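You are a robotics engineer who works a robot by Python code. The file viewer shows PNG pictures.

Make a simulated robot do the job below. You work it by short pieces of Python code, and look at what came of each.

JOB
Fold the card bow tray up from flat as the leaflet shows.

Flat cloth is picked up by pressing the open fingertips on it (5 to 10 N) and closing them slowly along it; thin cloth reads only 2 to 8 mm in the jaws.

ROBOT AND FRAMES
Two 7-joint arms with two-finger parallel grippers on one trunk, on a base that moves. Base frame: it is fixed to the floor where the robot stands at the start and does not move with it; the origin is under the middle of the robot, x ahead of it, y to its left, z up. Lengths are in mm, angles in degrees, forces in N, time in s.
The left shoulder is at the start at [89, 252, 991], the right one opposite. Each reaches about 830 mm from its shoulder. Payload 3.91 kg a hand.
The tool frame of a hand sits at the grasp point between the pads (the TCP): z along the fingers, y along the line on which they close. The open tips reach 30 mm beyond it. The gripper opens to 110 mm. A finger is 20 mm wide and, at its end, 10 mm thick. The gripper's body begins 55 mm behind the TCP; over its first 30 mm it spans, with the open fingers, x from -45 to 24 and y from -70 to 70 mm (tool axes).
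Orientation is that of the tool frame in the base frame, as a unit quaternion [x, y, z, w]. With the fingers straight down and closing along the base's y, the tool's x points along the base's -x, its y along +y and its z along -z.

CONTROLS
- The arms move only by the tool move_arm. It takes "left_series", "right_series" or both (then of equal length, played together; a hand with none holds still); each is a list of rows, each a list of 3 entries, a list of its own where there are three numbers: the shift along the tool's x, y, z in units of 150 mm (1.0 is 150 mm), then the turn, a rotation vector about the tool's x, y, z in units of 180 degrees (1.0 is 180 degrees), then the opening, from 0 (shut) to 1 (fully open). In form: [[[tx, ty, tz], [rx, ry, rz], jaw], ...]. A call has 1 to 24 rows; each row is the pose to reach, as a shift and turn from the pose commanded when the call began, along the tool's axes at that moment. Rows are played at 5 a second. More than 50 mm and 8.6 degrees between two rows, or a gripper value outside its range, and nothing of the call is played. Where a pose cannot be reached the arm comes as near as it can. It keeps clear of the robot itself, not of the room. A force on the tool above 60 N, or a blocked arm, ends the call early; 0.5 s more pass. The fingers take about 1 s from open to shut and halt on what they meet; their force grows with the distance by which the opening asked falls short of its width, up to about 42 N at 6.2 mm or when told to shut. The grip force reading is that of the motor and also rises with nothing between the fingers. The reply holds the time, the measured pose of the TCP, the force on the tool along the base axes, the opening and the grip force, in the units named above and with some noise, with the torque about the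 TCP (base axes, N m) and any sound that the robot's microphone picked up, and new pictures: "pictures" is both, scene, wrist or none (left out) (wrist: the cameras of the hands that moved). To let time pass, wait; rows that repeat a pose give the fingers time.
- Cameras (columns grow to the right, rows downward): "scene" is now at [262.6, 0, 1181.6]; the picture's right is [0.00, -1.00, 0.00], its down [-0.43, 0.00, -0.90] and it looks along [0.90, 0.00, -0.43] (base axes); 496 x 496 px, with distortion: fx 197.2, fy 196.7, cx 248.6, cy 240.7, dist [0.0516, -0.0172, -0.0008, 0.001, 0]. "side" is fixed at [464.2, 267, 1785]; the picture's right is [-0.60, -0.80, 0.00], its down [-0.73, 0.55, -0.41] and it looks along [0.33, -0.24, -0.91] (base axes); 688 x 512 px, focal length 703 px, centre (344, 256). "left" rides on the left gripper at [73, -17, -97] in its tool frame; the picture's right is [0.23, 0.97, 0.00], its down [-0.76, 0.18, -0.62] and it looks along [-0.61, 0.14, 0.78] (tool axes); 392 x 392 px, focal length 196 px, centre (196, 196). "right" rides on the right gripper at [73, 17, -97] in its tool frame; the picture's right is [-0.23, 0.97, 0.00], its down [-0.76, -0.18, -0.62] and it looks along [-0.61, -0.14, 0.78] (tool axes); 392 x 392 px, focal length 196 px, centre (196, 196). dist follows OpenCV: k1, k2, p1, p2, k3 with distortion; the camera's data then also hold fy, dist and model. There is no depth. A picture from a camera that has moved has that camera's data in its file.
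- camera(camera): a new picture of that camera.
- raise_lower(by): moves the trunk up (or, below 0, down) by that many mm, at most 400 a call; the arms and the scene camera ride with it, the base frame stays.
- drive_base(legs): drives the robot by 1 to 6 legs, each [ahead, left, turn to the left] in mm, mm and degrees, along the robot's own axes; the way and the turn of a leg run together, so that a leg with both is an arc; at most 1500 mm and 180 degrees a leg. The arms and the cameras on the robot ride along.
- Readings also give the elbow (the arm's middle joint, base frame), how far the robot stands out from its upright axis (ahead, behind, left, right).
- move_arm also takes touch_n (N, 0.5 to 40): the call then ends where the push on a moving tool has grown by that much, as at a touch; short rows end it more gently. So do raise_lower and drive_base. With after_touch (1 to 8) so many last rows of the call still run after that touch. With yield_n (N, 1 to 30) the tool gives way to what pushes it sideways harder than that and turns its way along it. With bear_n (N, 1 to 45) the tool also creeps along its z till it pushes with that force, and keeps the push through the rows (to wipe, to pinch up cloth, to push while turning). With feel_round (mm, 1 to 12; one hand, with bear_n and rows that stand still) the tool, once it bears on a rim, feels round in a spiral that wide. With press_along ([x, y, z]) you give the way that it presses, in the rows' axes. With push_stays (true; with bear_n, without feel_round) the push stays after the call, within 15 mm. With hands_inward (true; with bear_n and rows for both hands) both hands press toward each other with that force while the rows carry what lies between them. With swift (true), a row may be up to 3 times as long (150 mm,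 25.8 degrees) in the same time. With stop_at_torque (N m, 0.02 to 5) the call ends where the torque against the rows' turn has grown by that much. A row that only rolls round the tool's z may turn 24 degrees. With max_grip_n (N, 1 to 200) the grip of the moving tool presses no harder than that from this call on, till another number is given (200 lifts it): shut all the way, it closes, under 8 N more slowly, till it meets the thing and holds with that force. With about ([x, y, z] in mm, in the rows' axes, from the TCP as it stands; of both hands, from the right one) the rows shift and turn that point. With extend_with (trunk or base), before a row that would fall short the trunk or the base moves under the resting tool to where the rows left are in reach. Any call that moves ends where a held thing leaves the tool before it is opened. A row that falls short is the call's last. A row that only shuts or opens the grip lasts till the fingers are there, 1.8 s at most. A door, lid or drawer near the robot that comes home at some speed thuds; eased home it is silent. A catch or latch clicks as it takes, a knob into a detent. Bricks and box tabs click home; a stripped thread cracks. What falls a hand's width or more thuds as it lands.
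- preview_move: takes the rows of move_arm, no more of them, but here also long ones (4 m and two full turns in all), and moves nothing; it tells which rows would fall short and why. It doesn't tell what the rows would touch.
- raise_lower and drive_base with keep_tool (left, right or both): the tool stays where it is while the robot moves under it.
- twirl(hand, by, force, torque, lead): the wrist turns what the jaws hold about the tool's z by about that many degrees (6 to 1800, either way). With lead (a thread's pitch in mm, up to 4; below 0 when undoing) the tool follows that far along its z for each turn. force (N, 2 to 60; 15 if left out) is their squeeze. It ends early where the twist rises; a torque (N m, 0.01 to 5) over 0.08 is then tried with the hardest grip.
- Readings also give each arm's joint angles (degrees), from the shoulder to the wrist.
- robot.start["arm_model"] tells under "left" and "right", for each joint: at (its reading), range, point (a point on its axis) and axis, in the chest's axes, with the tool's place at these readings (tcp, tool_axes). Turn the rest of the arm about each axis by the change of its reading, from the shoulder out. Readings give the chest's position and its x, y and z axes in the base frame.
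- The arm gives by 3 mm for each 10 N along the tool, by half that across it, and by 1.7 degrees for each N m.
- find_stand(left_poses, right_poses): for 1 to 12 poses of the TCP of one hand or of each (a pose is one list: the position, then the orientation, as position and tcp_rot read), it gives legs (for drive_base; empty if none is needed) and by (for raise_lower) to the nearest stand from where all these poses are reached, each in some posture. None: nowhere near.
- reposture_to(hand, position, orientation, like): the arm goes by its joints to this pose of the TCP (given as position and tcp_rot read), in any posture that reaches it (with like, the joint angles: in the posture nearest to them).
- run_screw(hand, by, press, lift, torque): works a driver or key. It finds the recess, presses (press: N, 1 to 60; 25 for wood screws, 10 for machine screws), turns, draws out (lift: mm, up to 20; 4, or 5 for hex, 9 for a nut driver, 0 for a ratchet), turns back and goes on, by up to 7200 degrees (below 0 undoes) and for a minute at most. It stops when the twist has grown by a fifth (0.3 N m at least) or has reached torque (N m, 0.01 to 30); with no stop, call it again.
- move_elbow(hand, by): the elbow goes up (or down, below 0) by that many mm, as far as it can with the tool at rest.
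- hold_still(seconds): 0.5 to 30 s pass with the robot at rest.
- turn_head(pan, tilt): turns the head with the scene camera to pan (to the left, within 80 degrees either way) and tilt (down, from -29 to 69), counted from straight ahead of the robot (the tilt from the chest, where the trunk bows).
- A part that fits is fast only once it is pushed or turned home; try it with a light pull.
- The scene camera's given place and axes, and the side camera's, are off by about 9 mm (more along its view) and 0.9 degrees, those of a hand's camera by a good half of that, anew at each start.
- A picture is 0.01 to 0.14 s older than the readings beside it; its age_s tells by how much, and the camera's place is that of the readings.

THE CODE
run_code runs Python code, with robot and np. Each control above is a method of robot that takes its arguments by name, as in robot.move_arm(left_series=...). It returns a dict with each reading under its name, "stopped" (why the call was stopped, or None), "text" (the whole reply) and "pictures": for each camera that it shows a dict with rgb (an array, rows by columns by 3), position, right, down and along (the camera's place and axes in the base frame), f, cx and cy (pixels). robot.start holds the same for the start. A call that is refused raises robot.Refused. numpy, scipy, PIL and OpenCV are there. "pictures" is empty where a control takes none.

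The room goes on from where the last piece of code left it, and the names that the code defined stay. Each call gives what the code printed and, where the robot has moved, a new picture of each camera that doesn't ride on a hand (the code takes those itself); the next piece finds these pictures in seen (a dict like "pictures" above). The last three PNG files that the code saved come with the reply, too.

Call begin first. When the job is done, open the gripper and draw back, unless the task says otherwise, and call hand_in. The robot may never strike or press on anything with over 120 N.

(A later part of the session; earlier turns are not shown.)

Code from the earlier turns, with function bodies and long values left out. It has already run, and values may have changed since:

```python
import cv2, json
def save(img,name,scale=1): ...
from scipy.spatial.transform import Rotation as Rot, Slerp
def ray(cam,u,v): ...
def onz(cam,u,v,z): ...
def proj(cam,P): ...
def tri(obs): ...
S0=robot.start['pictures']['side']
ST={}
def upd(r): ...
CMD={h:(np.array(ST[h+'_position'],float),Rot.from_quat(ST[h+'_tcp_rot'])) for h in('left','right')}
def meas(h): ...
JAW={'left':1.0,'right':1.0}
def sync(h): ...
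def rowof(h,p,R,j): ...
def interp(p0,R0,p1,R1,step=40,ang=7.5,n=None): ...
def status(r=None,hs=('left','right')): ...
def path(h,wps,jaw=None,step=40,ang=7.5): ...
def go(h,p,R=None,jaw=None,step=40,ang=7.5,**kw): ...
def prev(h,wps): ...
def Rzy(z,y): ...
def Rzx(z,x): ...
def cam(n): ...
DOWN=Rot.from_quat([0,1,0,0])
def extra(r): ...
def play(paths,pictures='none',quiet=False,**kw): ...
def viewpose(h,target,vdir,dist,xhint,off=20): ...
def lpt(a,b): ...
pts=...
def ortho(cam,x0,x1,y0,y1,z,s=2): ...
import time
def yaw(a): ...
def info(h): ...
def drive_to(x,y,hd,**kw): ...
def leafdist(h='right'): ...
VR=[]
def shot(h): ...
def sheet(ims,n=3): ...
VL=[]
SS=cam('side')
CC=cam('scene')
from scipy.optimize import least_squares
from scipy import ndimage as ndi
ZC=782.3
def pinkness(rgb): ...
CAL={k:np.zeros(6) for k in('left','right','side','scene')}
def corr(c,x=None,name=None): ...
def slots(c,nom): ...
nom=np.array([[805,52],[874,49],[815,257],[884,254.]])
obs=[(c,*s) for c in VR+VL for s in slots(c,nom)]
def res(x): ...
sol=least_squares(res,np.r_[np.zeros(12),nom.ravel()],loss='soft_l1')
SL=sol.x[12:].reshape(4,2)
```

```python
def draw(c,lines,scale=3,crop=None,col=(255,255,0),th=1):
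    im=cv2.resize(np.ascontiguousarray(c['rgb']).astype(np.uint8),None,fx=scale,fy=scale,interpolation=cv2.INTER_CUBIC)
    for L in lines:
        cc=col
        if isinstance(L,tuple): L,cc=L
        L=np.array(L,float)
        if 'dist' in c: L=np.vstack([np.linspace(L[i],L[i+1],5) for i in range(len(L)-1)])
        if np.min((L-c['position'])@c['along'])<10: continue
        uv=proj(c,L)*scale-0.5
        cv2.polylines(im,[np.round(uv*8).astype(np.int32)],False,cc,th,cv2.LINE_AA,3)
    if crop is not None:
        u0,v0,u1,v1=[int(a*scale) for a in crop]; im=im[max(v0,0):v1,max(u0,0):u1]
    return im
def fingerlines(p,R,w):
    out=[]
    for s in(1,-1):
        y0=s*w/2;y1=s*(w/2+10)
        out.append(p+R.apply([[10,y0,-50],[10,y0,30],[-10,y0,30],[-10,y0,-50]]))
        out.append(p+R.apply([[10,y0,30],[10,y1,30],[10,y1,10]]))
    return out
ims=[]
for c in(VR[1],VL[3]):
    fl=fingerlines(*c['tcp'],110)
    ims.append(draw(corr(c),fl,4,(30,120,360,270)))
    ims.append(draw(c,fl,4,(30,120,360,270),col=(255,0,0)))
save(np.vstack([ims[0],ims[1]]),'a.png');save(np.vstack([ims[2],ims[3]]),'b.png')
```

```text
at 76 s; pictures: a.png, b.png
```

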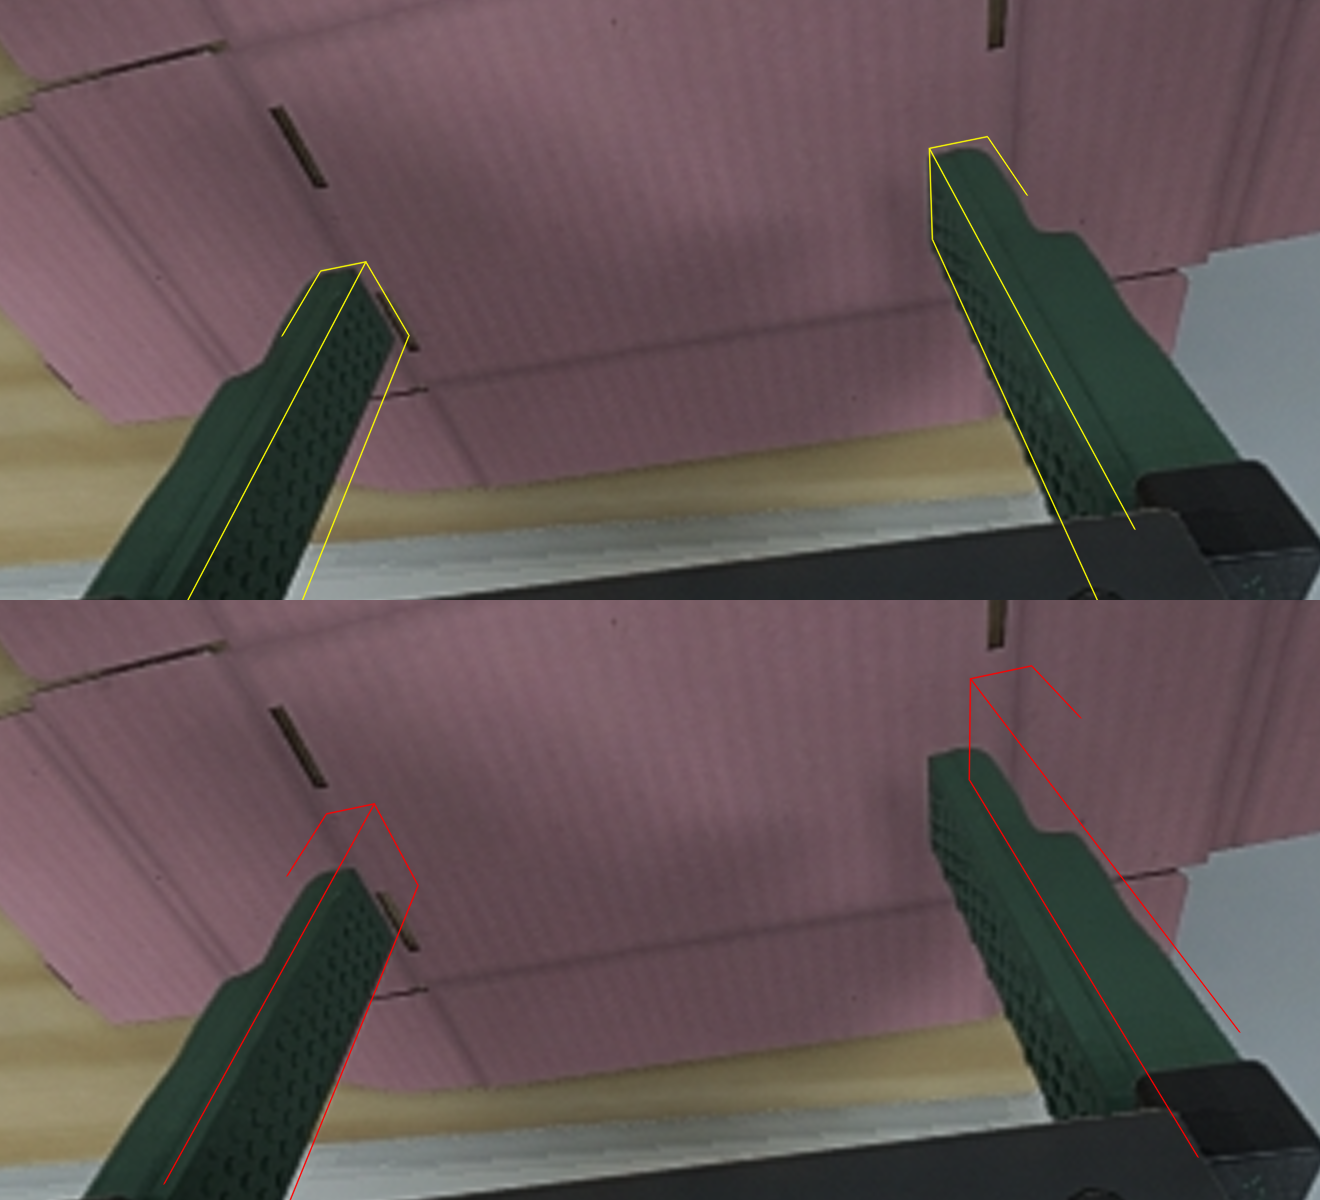

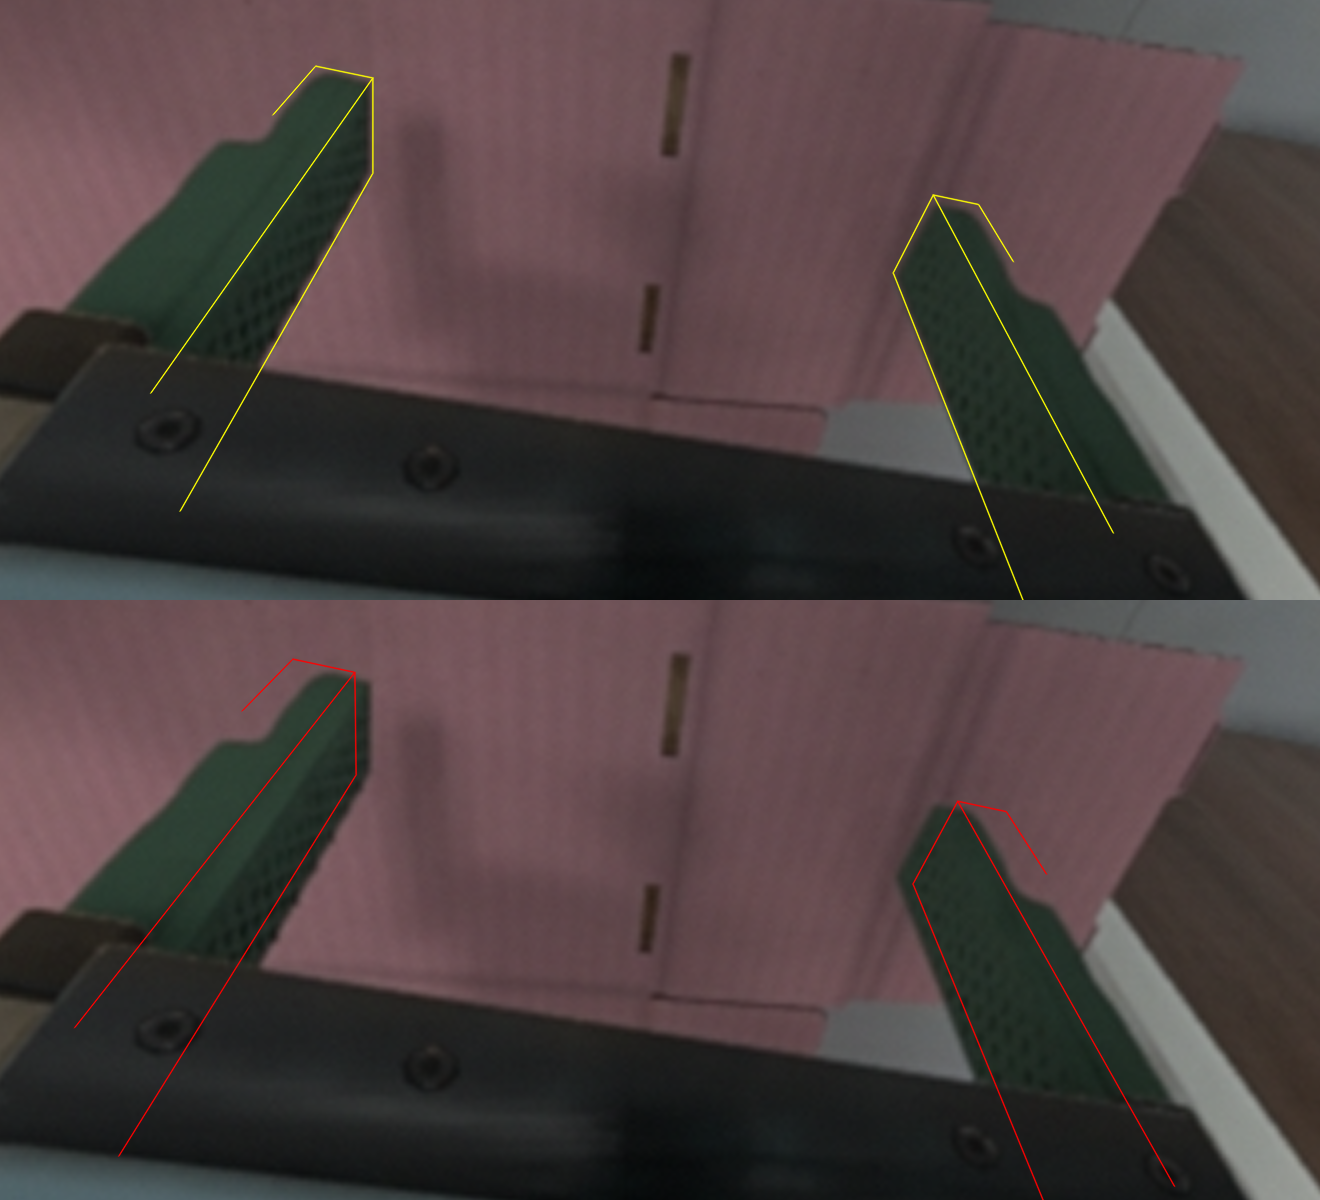

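```python
BP=np.array([*SL.mean(0),np.degrees(np.arctan2(*(SL[2:].mean(0)-SL[:2].mean(0))[::-1]))]);print(BP)
def B2W(P,bp=None):
    bp=BP if bp is None else bp
    return yaw(bp[2]).apply(np.array(P,float))+[bp[0],bp[1],ZC]
def W2B(P,bp=None):
    bp=BP if bp is None else bp
    return yaw(-bp[2]).apply(np.array(P,float)-[bp[0],bp[1],ZC])
def gripmask(c):
    a=np.asarray(c['rgb']).astype(int)
    m=np.zeros(a.shape[:2],np.uint8)
    if c['name']=='right':
        polys=[[(0,335),(30,270),(105,183),(130,185),(130,210),(100,268),(285,250),(258,185),(260,153),(285,153),(335,230),(365,245),(392,330),(392,392),(0,392)]]
    else:
        polys=[[(0,230),(20,195),(105,135),(127,135),(127,168),(95,212),(272,233),(252,188),(258,168),(280,168),(335,235),(392,330),(392,392),(0,392)]]
    cv2.fillPoly(m,[np.array(p) for p in polys],1); return m>0
def mosaic(views,u0,u1,v0,v1,s):
    us=np.arange(u0,u1,1/s);vs=np.arange(v1,v0,-1/s)
    V,U=np.meshgrid(vs,us,indexing='ij');P=B2W(np.stack([U.ravel(),V.ravel(),0*U.ravel()],1))
    acc=np.zeros(U.shape+(3,));ws=np.zeros(U.shape)+1e-30
    for c0 in views:
        c=corr(c0);uv=proj(c,P).reshape(U.shape+(2,)).astype(np.float32)-.5
        im=cv2.remap(np.ascontiguousarray(c['rgb']).astype(np.uint8),uv[...,0],uv[...,1],cv2.INTER_CUBIC)
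        ok=cv2.remap((~gripmask(c)).astype(np.float32),uv[...,0],uv[...,1],cv2.INTER_LINEAR)>0.99
        d=((P-c['position'])@c['along']).reshape(U.shape)
        w=ok*(d>20)*(np.maximum(d,20)/200)**-9*(c['position'][2]-ZC)**3*(1 if c['name']=='right' else .4)
        acc+=im*w[...,None];ws+=w
    im=np.clip(acc/ws[...,None]*1.35,0,255).astype(np.uint8)
    for u in range(int(np.ceil(u0/10))*10,int(u1),10):
        x=int(round((u-u0)*s));cv2.line(im,(x,0),(x,8),(255,255,0),1)
        if u%20==0: cv2.putText(im,str(u),(x-12,22),0,0.4,(0,0,255),1)
    for v in range(int(np.ceil(v0/10))*10,int(v1),10):
        y=int(round((v1-v)*s));cv2.line(im,(0,y),(8,y),(255,255,0),1)
        if v%20==0: cv2.putText(im,str(v),(10,y+4),0,0.4,(0,0,255),1)
    return im
save(mosaic(VR+VL,50,260,-140,140,5),'a.png');save(mosaic(VR+VL,-260,-50,-140,140,5),'b.png')
```

```text
[832.4 160.3  86.9]
at 76 s; pictures: a.png, b.png
```

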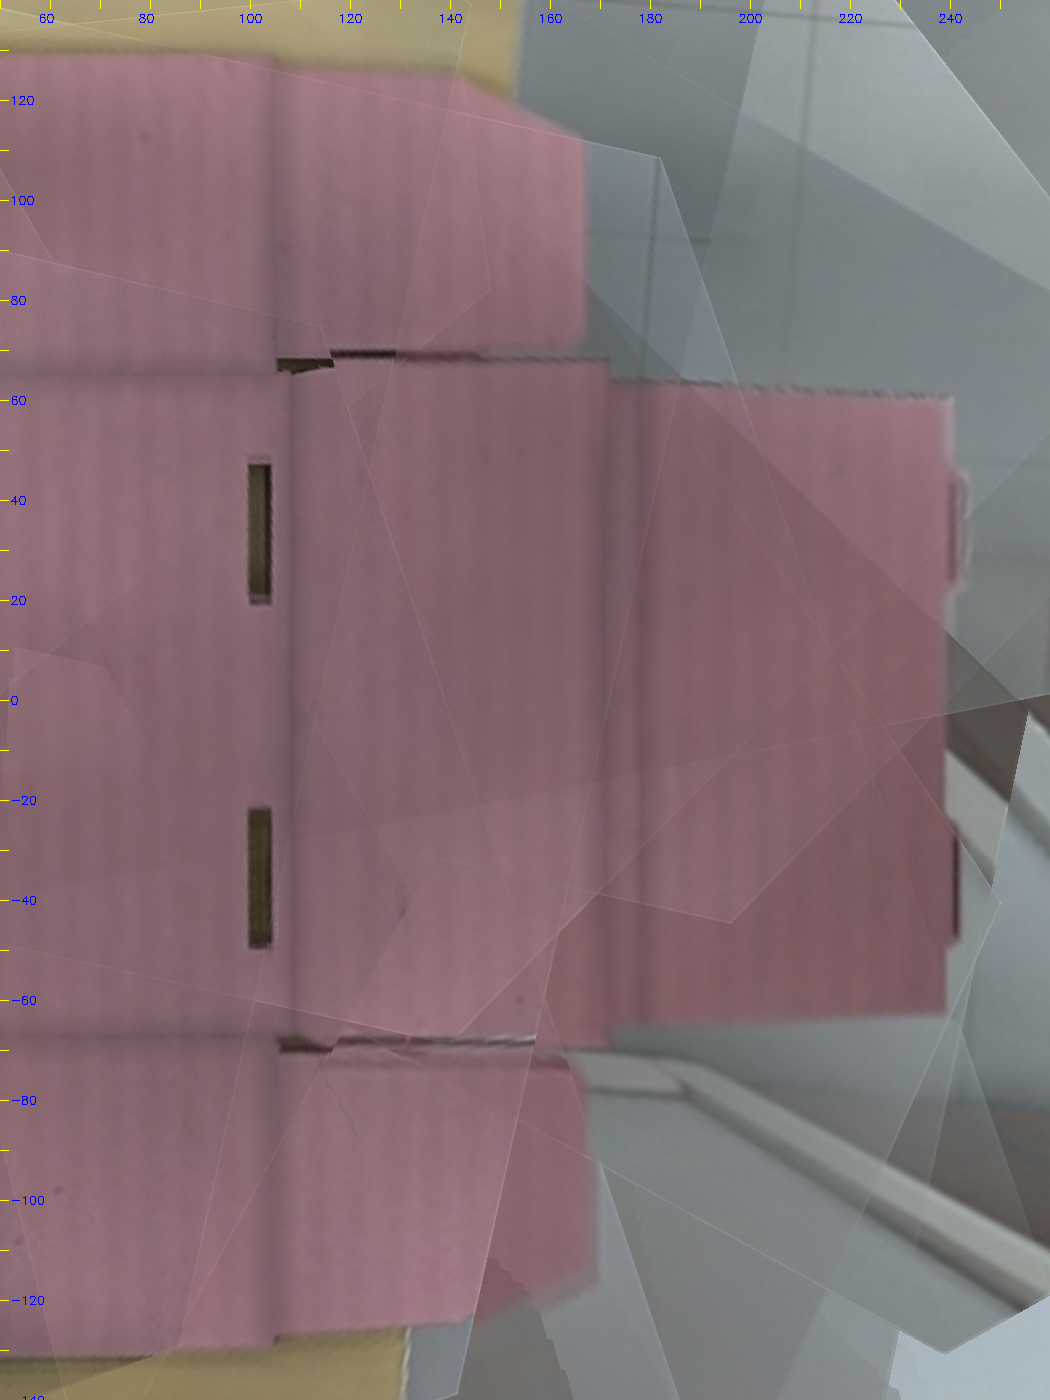

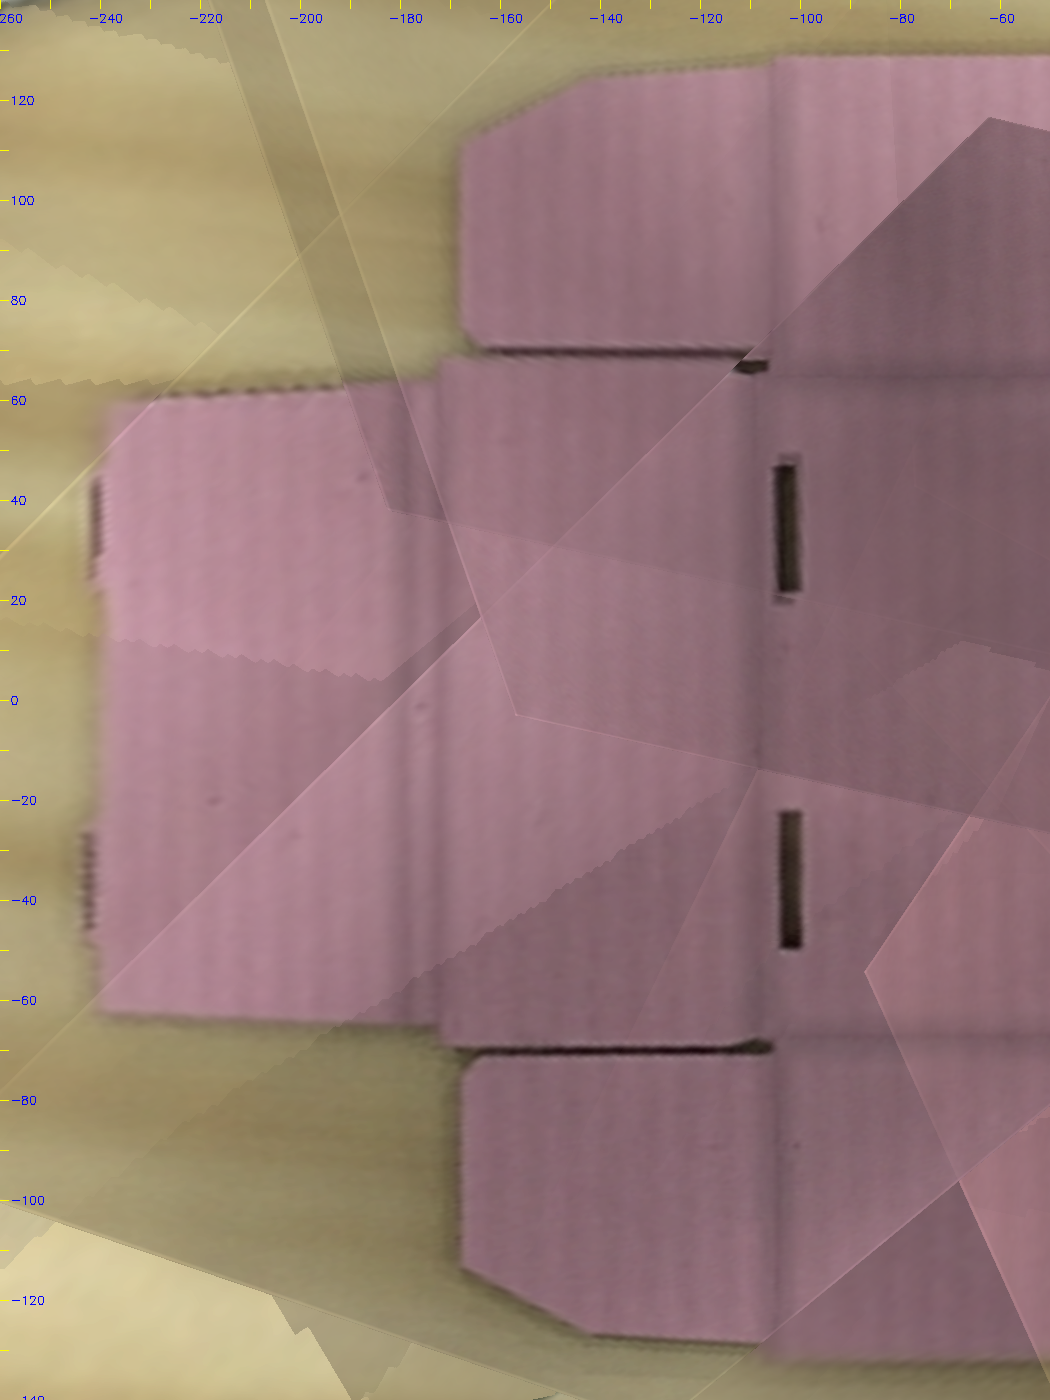

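```python
G=dict(b=66.,H=64.,ue=105.3,E=62.2,a=108.7,He=62.8,S=7.,F=61.,t=2.2)
ANG={k:0. for k in['wP','wM','ePP','ePM','eMP','eMM','endP','endM','sP','sM','fP','fM']}
# wP: long wall on +v ; ePM: ear at u+ on wall v- ; endP: end at u+
def panels(A):
    out={};b,H,ue,E,a,He,S,F,t=[G[k] for k in['b','H','ue','E','a','He','S','F','t']]
    z=np.array([0,0,1.]);o0=np.array([0,0,-t/2])
    out['base']=np.array([[a,b,0],[-a,b,0],[-a,-b,0],[a,-b,0.]])
    for sv,nv in((1,'P'),(-1,'M')):
        th=np.radians(A['w'+nv]);d=np.array([0,sv*np.cos(th),np.sin(th)]);n=np.array([0,-sv*np.sin(th),np.cos(th)])
        o=o0+[0,sv*b,0];U=np.array([1.,0,0])
        out['w'+nv]=np.array([o+ue*U,o+ue*U+H*d,o-ue*U+H*d,o-ue*U])+n*t/2*(th<0.5)
        for su,nu in((1,'P'),(-1,'M')):
            ph=np.radians(A['e'+nu+nv]);e=su*U*np.cos(ph)+n*np.sin(ph);oo=o+su*ue*U
            out['e'+nu+nv]=np.array([oo+x*e+y*d for x,y in[(0,4),(E-4,4.5),(E,8),(E,47),(38,59.5),(0,61.5)]])+n*t/2*(th<0.5)
    V=np.array([0,1.,0])
    for su,nu in((1,'P'),(-1,'M')):
        o=o0+[su*a,0,0];th=0
        for nm,L,w0,w1 in(('end',He,68.3,68.3),('s',S,64.7,64.5),('f',F,64.5,61.3)):
            th+=np.radians(A[nm+nu]);d=np.array([su*np.cos(th),0,np.sin(th)])
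            out[nm+nu]=np.array([o+w0*V,o+L*d+w1*V,o+L*d-w1*V,o-w0*V])+z*t/2*(th<0.5);o=o+L*d
    for i,(su,sv) in enumerate([(1,1),(1,-1),(-1,1),(-1,-1)]):
        out['slot%d'%i]=np.array([[su*99.5,sv*20,0],[su*104.5,sv*20,0],[su*104.5,sv*49,0],[su*99.5,sv*49,0]])
    return out
def wire(A=None,bp=None):
    return [B2W(np.vstack([P,P[:1]]),bp) for P in panels(ANG if A is None else A).values()]
BP[:2]=B2W([0,-0.9,0])[:2]
def edgefit_cam(c0,name,iters=4):
    pk=ndi.gaussian_filter(pinkness(c0['rgb']),0.6)
    pn=panels(ANG);segs=[]
    for k in('wP','wM'): segs.append((pn[k][1],pn[k][2]))
    for k in('ePP','ePM','eMP','eMM'): segs+=[(pn[k][2],pn[k][3]),(pn[k][3],pn[k][4]),(pn[k][4],pn[k][5])]
    for k in('fP','fM'): segs+=[(pn[k][0],pn[k][1]),(pn[k][2],pn[k][3]),(pn[k][1]*.6+pn[k][2]*.4,pn[k][1]*.4+pn[k][2]*.6)]
    P=[];Q=[]
    for p,q in segs:
        n=max(2,int(np.linalg.norm(q-p)/12))
        for t in np.linspace(.15,.85,n): P.append(p+(q-p)*t);Q.append(p+(q-p)*(t+.05))
    P=B2W(P)-[0,0,.5];Q=B2W(Q)-[0,0,.5];x=CAL[name].copy()
    for it in range(iters):
        c=corr(c0,x);a=proj(c,P);t=proj(c,Q)-a;t/=np.linalg.norm(t,axis=1)[:,None];n=np.stack([-t[:,1],t[:,0]],1)
        ss=np.arange(-12,12.01,.25)*(1 if it<2 else .3)
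        pr=np.array([ndi.map_coordinates(pk,[a[:,1]+s*n[:,1]-.5,a[:,0]+s*n[:,0]-.5],order=1) for s in ss])
        g=np.abs(np.gradient(ndi.gaussian_filter1d(pr,2,axis=0),axis=0));T=a+n*ss[g.argmax(0)][:,None]
        f=lambda x:np.r_[((proj(corr(c0,x),P)-T)*n).sum(1),x/np.array([7,7,12,.7,.7,.7])*.7]
        s=least_squares(f,x,loss='cauchy');x=s.x
    print(name,x.round(2).tolist(),np.median(np.abs(s.fun)));CAL[name]=x
SS=dict(SS,name='side');CC=dict(CC,name='scene');S0=dict(S0,name='side')
edgefit_cam(S0,'side');edgefit_cam(CC,'scene')
save(draw(corr(SS),wire(),3,(80,190,430,460)),'a.png');save(draw(corr(CC),wire(),6,(160,200,330,330)),'b.png')
for k,v in pts.items():
    if k[:3] in('tbl','lea'): print(k,onz(corr(S0),v[0]/2,v[1]/2,780))
print(B2W([[153,125,0],[131,-130,0]]))
```

```text
side [-0.91, -2.71, -4.19, 0.44, 0.05, 0.63] 0.15652369969160174
scene [-7.17, -3.35, 8.71, -0.23, 0.27, 0.41] 0.1481957584277763
tblBL [1021.8  276.1  780. ]
tblFL [652.  324.9 780. ]
tbl1 [632.4 306.8 780. ]
tbl2 [606.1 136.  780. ]
tbl3 [578.3  85.6 780. ]
tbl4 [458.5 -44.7 780. ]
tbl5 [ 436.3 -101.5  780. ]
tbl6 [ 400.8 -314.2  780. ]
tblB2 [ 870.9 -806.5  780. ]
leafbase1 [667.7 -45.9 780. ]
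leafbase2 [ 766.3 -451.9  780. ]
leafBL [483.5 -92.9 780. ]
[[716.6 319.7 782.3]
 [970.1 284.1 782.3]]
at 76 s; pictures: a.png, b.png
```

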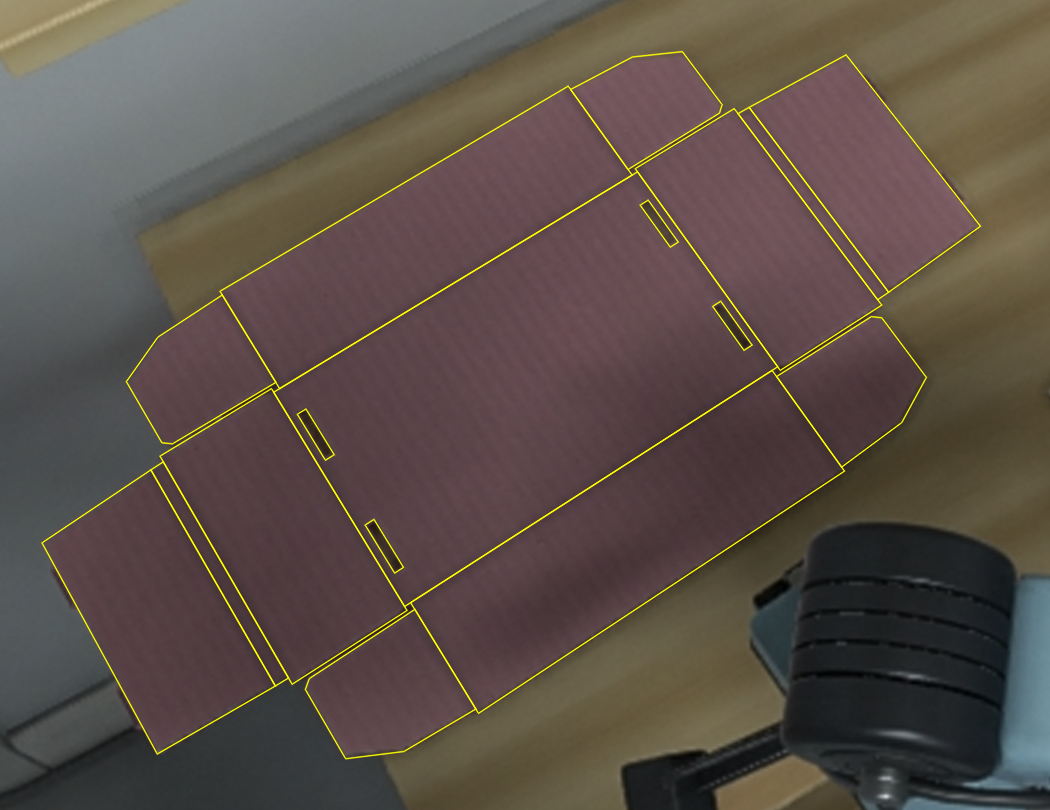

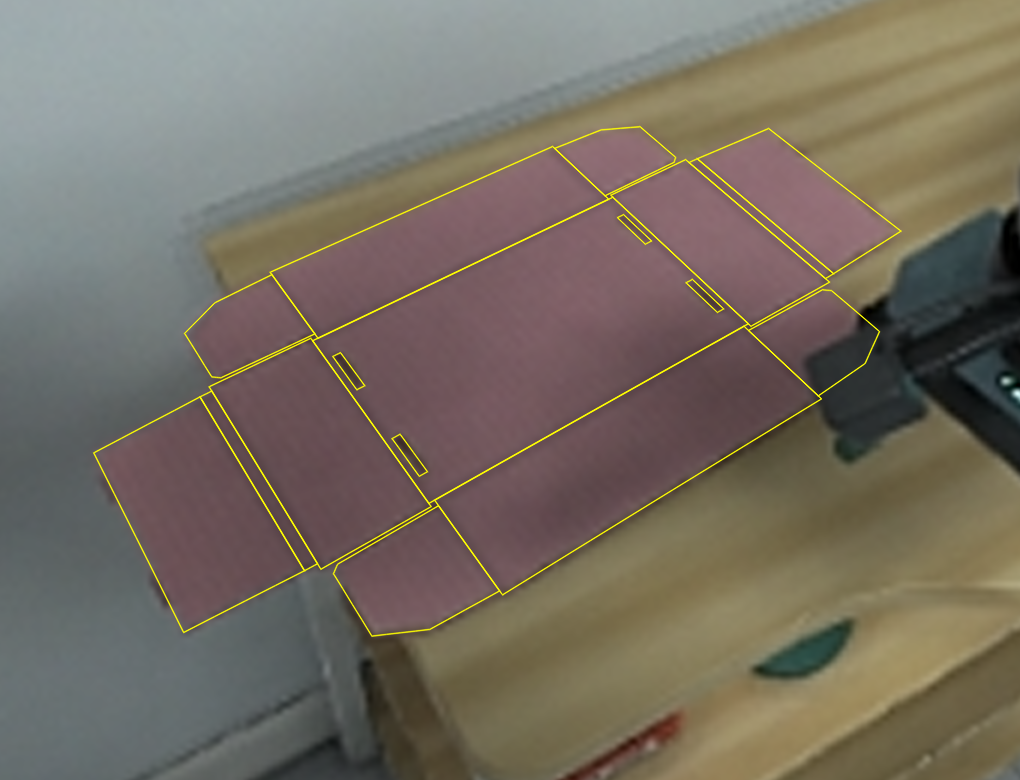

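```python
TA=-7.9; TO=np.array([630,331.5,0])
def T2W(x,y,z=0): return TO+yaw(TA).apply([x,y,0])+[0,0,ZC+z]
def look(A=None,bp=None,hands=(),crop=(60,170,440,512),w=True,sc=2.4):
    global LAST
    LAST={}
    for n in('side','scene')+tuple(hands):
        LAST[n]=dict(cam(n),name=n)
        if n in CMD: LAST[n]['tcp']=meas(n)
    show(A,bp,crop,w,sc)
def show(A=None,bp=None,crop=(60,170,440,512),w=True,sc=2.4):
    L=wire(A,bp) if w else []
    a=draw(corr(LAST['side']),L,sc,crop)
    c=corr(LAST['scene']);uv=proj(c,B2W([0,0,20],bp))[0];u0,v0=int(uv[0])-85,int(uv[1])-85
    b=draw(c,L,a.shape[0]/170,(u0,v0,u0+170,v0+170))
    n=min(a.shape[0],b.shape[0]);save(np.hstack([a[:n],b[:n]]),'a.png')
    hs=[draw(corr(LAST[h]),L,2.4,(0,0,392,290))[::-1,::-1] if False else draw(corr(LAST[h]),L,2.4,(0,0,392,290)) for h in('left','right') if h in LAST]
    if hs: save(np.hstack(hs),'b.png')
def bear(h,p,R,n,step=8,ang=3.5,**kw):
    p=np.array(p,float);p[2]=CMD[h][0][2]
    r=play({h:path(h,[(p,R)],None,step,ang)},bear_n=n,quiet=True,**kw)
    CMD[h][0][2]=ST[h+'_position'][2]
    status(r,[h]); return r
Rr=yaw(BP[2]-90-180)*DOWN
go('right',[720,170,900],Rr,quiet=True)
go('right',[BP[0],BP[1],850],Rr); info('right');print(leafdist())
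go('right',[BP[0],BP[1],816],Rr,step=15)
r=bear('right',CMD['right'][0],Rr,6); print(r['text'])
```

```text
right [832.8 159.8 849.7] z [0.0, 0.0, -1.0] F [0.3, -0.3, -0.5] w 109.9 g 0.1 err [-0.5 -0.4 -0.3]
right q [100.2, 7.6, -75.3, 45.1, -109.5, 87.7, 14.2] elbow [528.6, 128.6, 1059.5]
188
right [833.4 161.5 817.1] z [0.0, 0.0, -1.0] F [0.8, 0.1, -0.4] w 109.9 g 0.1 err [0.1 1.3 1.1]
right [832.9 161.4 814.1] z [0.0, 0.0, -1.0] F [-0.1, -0.1, 0.2] w 109.9 g 0.1 err [-0.4  1.2  0. ]
time: 81.9
left_position: [758.9, 558.1, 948.7]
left_tcp_rot: [-0.663, 0.748, 0.001, 0.002]
left_contact_force: [0.3, 0.7, 1.1]
left_wrist_torque: [0.0, -0.02, 0.03]
left_width: 109.9
left_gripper_force: 0.0
left_joint angles: [122.2, 52.9, -98.5, 124.0, -88.8, 85.1, -1.3]
left_elbow: [760.4, 865.1, 1166.2]
right_position: [832.9, 161.4, 814.1]
right_tcp_rot: [1.0, -0.026, 0.001, -0.001]
right_contact_force: [-0.1, -0.1, 0.2]
right_wrist_torque: [0.0, 0.0, 0.02]
right_width: 109.9
right_gripper_force: 0.1
right_joint angles: [97.7, 6.1, -76.4, 41.7, -110.5, 83.9, 12.8]
right_elbow: [530.1, 135.2, 1047.5]
right joints allow a turn about the tool's z of: [160.0, -180.0]
trunk travel left (down, up): [-406.0, 108.0]
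robot x, y, heading: [289.4, 529.8, -24.6]
stands out: [747.0, 288.0, 567.0, 334.0]
chest position: [331.0, 513.1, 1154.3]
chest axes: [[0.8167, -0.3758, -0.4378], [0.418, 0.9084, 0.0], [0.3977, -0.183, 0.8991]]
head pan, tilt: [-12.0, 45.0]
at 82 s; pictures: scene, side
```

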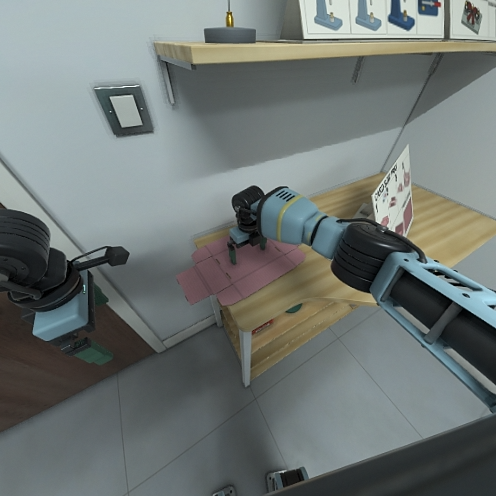

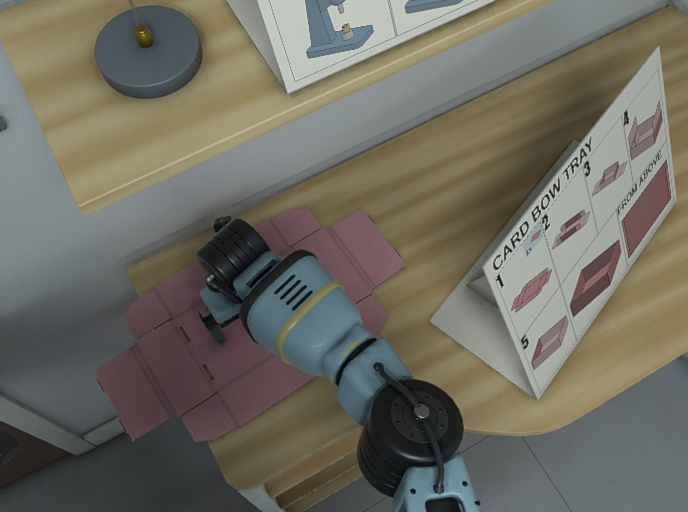

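```python
def bear(h,p=None,R=None,n=6,step=8,ang=3.5,pre=3,post=1,stay=True,**kw):
    p0,R0=CMD[h]
    p=np.array(p0 if p is None else p,float);p[2]=p0[2]
    pa=path(h,[(p,R)],None,step,ang)
    pa=[(p0.copy(),R0,JAW[h])]*pre+pa+[pa[-1]]*post
    for i in range(0,len(pa),24):
        z=CMD[h][0][2]
        ch=[(np.r_[q[0][:2],z],q[1],q[2]) for q in pa[i:i+24]]
        r=play({h:ch},bear_n=n,push_stays=stay,quiet=True,**kw)
        CMD[h][0][2]=ST[h+'_position'][2]
        if r['stopped'] or r['short']: break
    status(r,[h]); return r
r=bear('right',n=6,pre=8)
print(ST['right_wrist_torque'])
d=np.array([-50,32,0.])
r=bear('right',CMD['right'][0]+d,n=6)
BP[:2]+=d[:2]
look(hands=['right'])
```

```text
! left_mean force: [0.08, 0.13, -0.11] | right_mean force: [-0.92, -0.23, 5.55] | right_still pressing with: 6
right [834.4 161.3 812.7] z [0.0, -0.0, -1.0] F [-0.9, -0.6, 5.7] w 109.9 g 0.0 err [1.1 1.1 0. ]
[-0.04, 0.02, 0.02]
  ! right_still pressing with: 6
right [783.5 192.7 812.8] z [0.0, -0.0, -1.0] F [1.7, -1.3, 5.2] w 109.8 g 0.0 err [0.2 0.5 0. ]
at 87 s; pictures: scene, side, a.png, b.png
```

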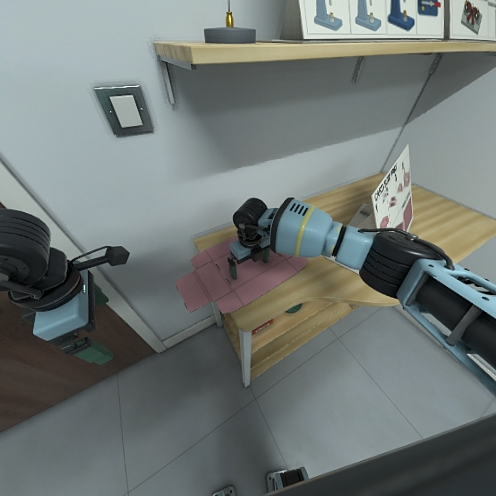

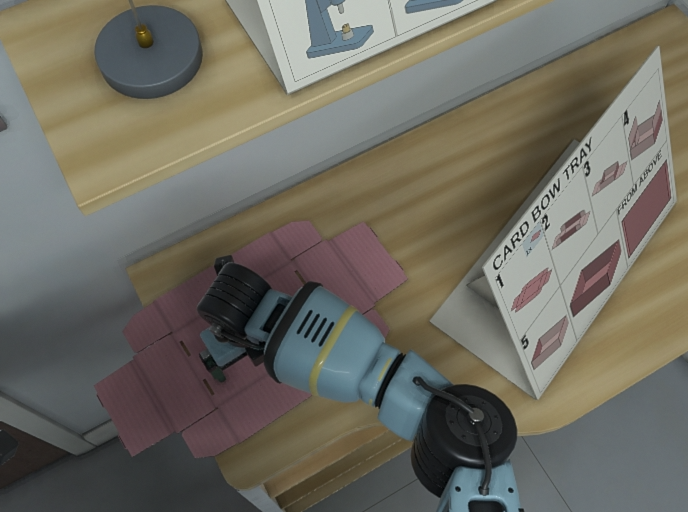

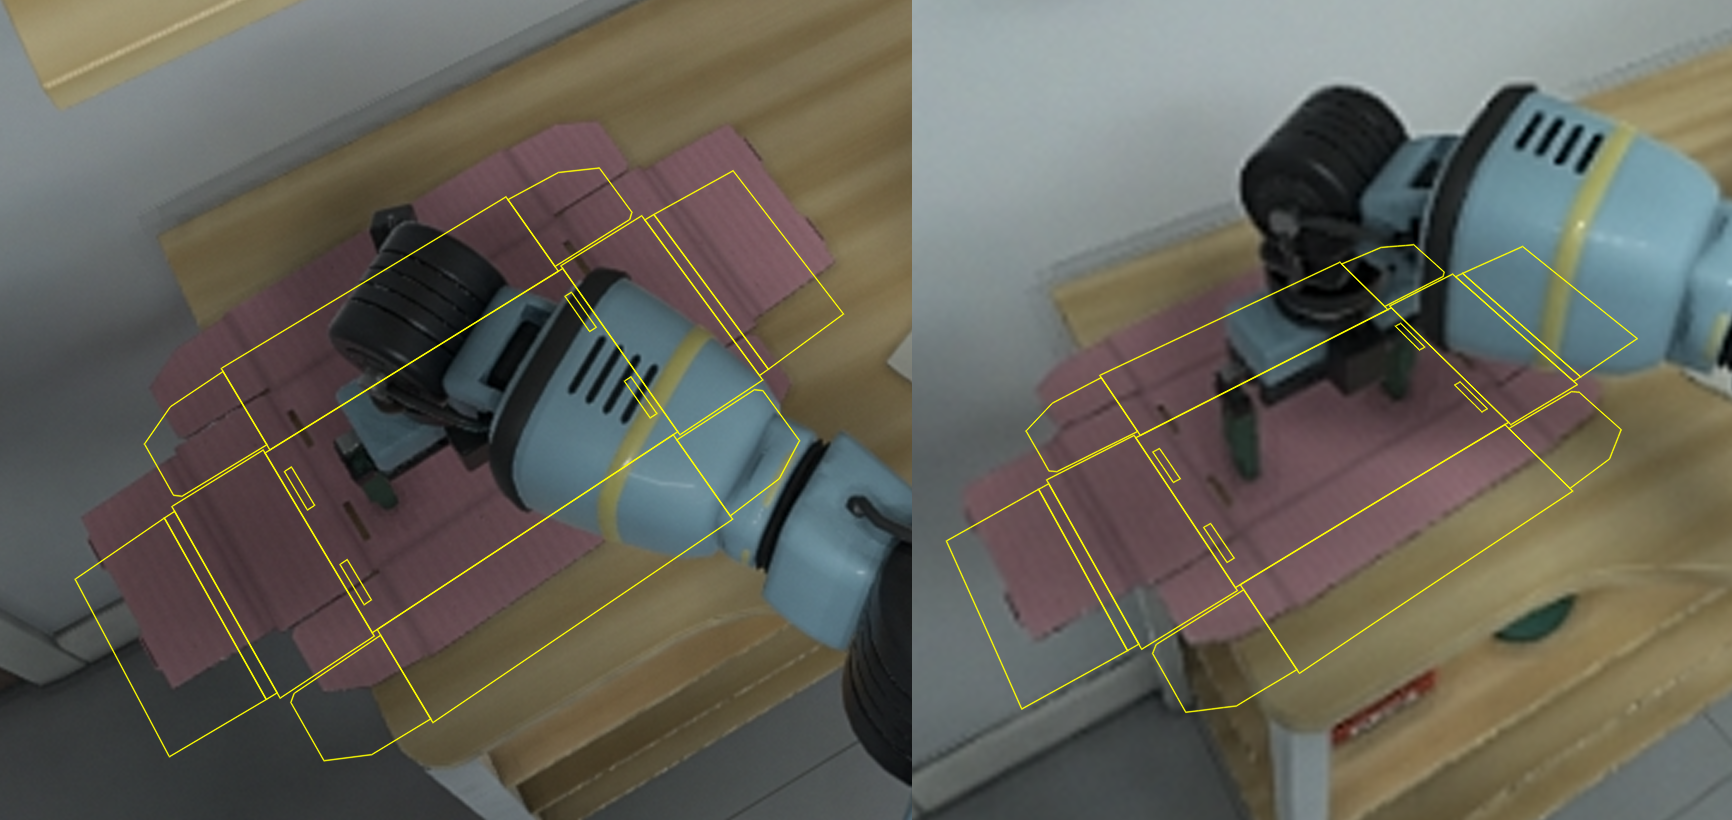

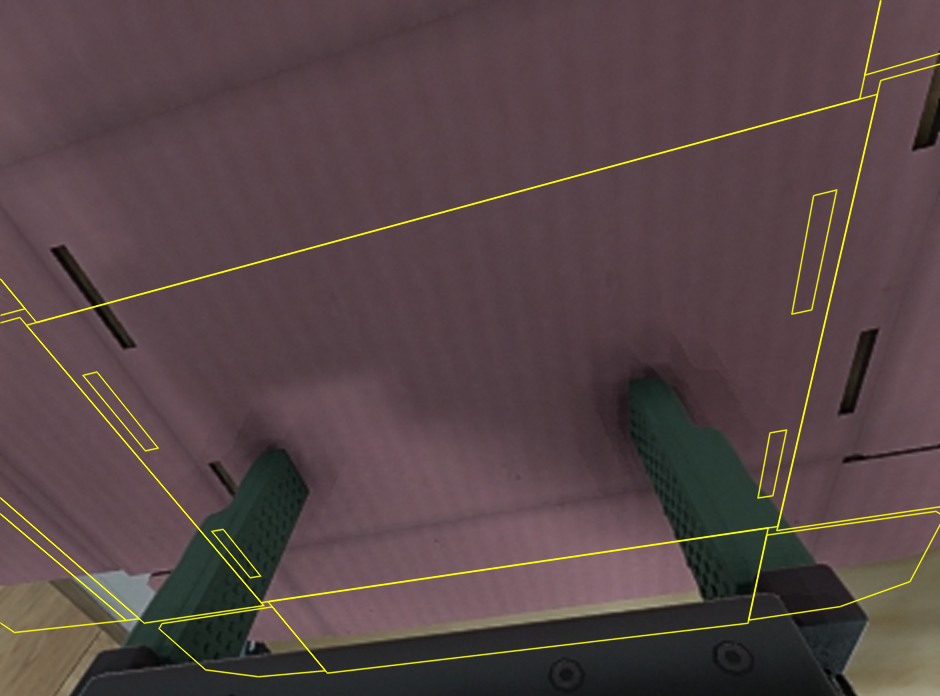

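```python
def prep(c0):
    c=corr(c0);a=np.asarray(c['rgb']).astype(float)+4
    pk=pinkness(c['rgb']);s=a.mean(-1)
    thr={'side':.085,'scene':.075,'left':.09,'right':.10}[c['name']]
    p=np.clip((pk-thr)/.10+.5,0,1)*(s>22)
    wood=(a[...,0]-a[...,2])/s>.2
    blue=(a[...,2]-a[...,0])/s>.16;green=((a[...,1]-a[...,0])/s>.16);dark=s<48
    rob=ndi.binary_dilation(ndi.binary_opening((blue|green|dark)&(p<.3),iterations=1),iterations=2)
    gain=np.where(rob,0.0,1.0)
    wgt=np.where(p>.5,(2*p-1)*gain,(2*p-1)*gain*np.where(wood|ndi.binary_dilation(p>.5,iterations=2),1,.5))
    if c['name'] in('left','right'): wgt[285:]=0
    return c,wgt
def clipnear(c,P,zn=15):
    d=(P-c['position'])@c['along']-zn
    if d.min()>0: return P
    out=[]
    for i in range(len(P)):
        j=(i+1)%len(P)
        if d[i]>0: out.append(P[i])
        if d[i]*d[j]<0: out.append(P[i]+(P[j]-P[i])*d[i]/(d[i]-d[j]))
    return np.array(out)
SSK=3
def mkscore(views,bp):
    data=[]
    for v in views:
        c,w=prep(v)
        if c['name'] in('side','scene'):
            uv=proj(c,B2W([0,0,20],bp))[0];R_=220 if c['name']=='side' else 110
            u0,v0=max(0,int(uv[0])-R_),max(0,int(uv[1])-R_);w=w[v0:v0+2*R_,u0:u0+2*R_]
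        else: u0=v0=0;w=w[:290]
        k=SSK if c['name']!='scene' else 5
        data.append((c,cv2.resize(w.astype(np.float32),None,fx=k,fy=k,interpolation=cv2.INTER_LINEAR)/k/k*(3 if c['name']=='scene' else 1 if c['name']=='side' else .5),np.array([u0,v0]),k))
    def score(A,bp):
        pn=panels(A);W={k:B2W(P,bp) for k,P in pn.items()};tot=0
        for c,w,o,k in data:
            m=np.zeros(w.shape,np.uint8)
            def fill(P,val):
                P=clipnear(c,P)
                if len(P)<3: return
                uv=np.clip((proj(c,P)-o)*k-.5,-2e4,2e4);cv2.fillPoly(m,[np.round(uv*8).astype(np.int32)],val,cv2.LINE_8,3)
            fill(W['base'],1)
            for n in W:
                if n.startswith('slot'): fill(W[n],0)
            for n in W:
                if n!='base' and not n.startswith('slot'): fill(W[n],1)
            tot+=float(cv2.mean(w,m)[0]*cv2.countNonZero(m))
        return tot
    return score
def fit(keys=(),pose=True,views=None,steps=(8,4,2,1,.5),commit=True):
    global BP
    views=list(LAST.values()) if views is None else [LAST[v] if isinstance(v,str) else v for v in views]
    sc=mkscore(views,BP);A=dict(ANG);bp=BP.copy();best=sc(A,bp)
    var=([0,1,2] if pose else [])+list(keys)
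    for st in steps:
        for it in range(12):
            imp=False
            for k in var:
                for sg in(1,-1):
                    A2=dict(A);b2=bp.copy()
                    if isinstance(k,int): b2[k]+=sg*st*(.5 if k==2 else 1)
                    else:
                        for kk in k.split('+'): A2[kk]+=sg*st*1.5
                    s=sc(A2,b2)
                    if s>best: best,A,bp,imp=s,A2,b2,True;break
            if not imp: break
    print('fit',bp,{k:round(v) for k,v in A.items() if v},round(best))
    if commit: BP=bp;ANG.update(A)
    return A,bp
t=time.time();fit();print(time.time()-t);show()
```

```text
fit [814.3 171.7  86.7] {} 84773
1.6355671882629395
at 87 s; pictures: a.png, b.png
```

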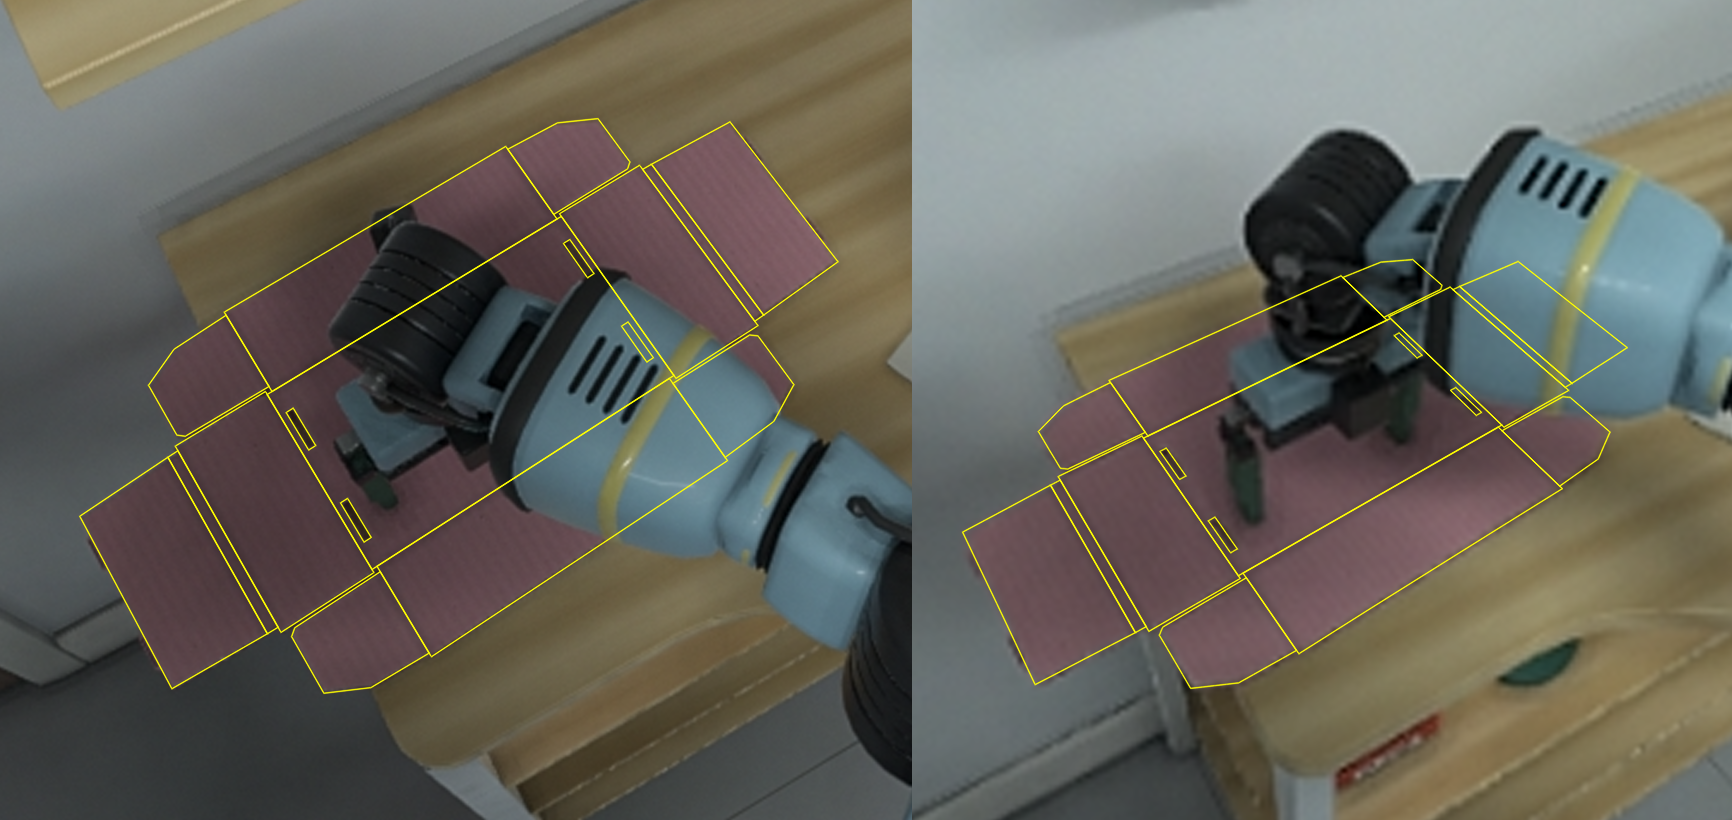

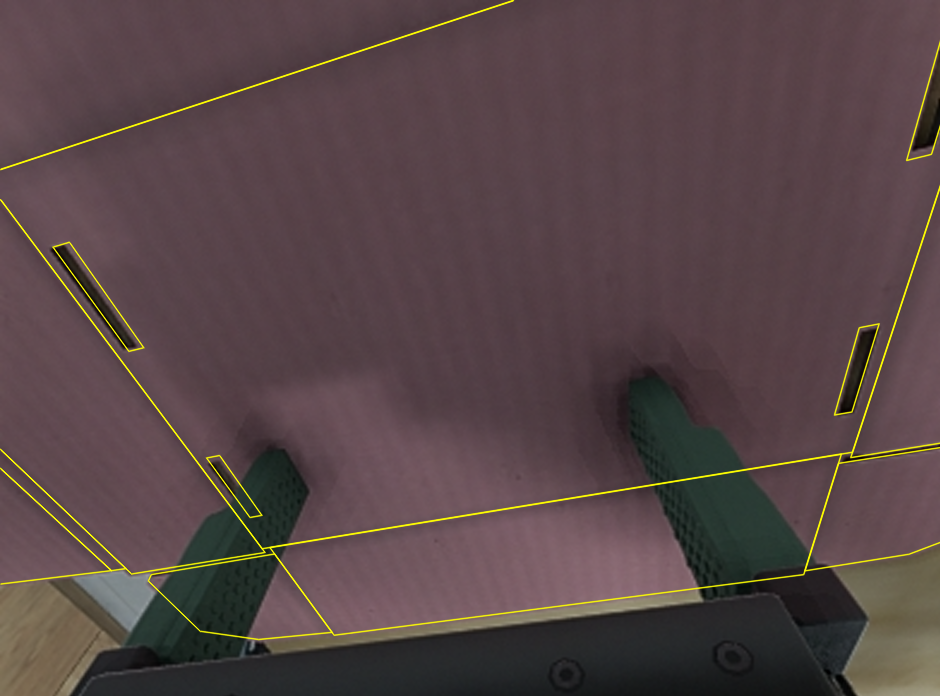

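```python
def lift(h,dz,**kw):
    return go(h,CMD[h][0]+[0,0,dz],**kw)
lift('right',12,quiet=True)
go('right',[BP[0]+5,BP[1],820],Rr,quiet=True)
go('right',[BP[0]+5,BP[1],809.7],Rr,step=2)
r=upd(robot.hold_still(seconds=0.6));status(r,['right']);print(ST['right_wrist_torque'])
for i in range(3):
    go('right',CMD['right'][0]+[-10,6,0],step=2.5);print(ST['right_wrist_torque'])
look(hands=['right']);fit();show()
```

```text
right [820.8 173.1 812.3] z [0.0, -0.0, -1.0] F [-0.7, 0.6, 9.5] w 109.9 g 0.2 err [1.5 1.4 2.6]
right [820.8 173.1 812.3] z [0.0, -0.0, -1.0] F [-1.0, 0.5, 10.3] w 109.9 g 0.1 err [1.5 1.4 2.6]
[-0.05, 0.08, -0.03]
right [812.  175.9 813.4] z [0.01, -0.0, -1.0] F [2.4, -1.3, 8.7] w 109.8 g 0.1 err [ 2.7 -1.8  3.7]
[-0.04, 0.0, 0.03]
right [801.4 185.3 813.2] z [0.01, -0.0, -1.0] F [2.5, -2.0, 7.6] w 109.8 g 0.1 err [2.1 1.6 3.5]
[-0.1, -0.01, 0.02]
right [791.  190.8 812.6] z [0.01, -0.0, -1.0] F [3.7, -2.6, 9.0] w 109.8 g 0.1 err [1.7 1.1 2.9]
[0.03, 0.0, -0.02]
fit [794.8 183.2  86.7] {} 88843
at 94 s; pictures: scene, side, a.png, b.png
```

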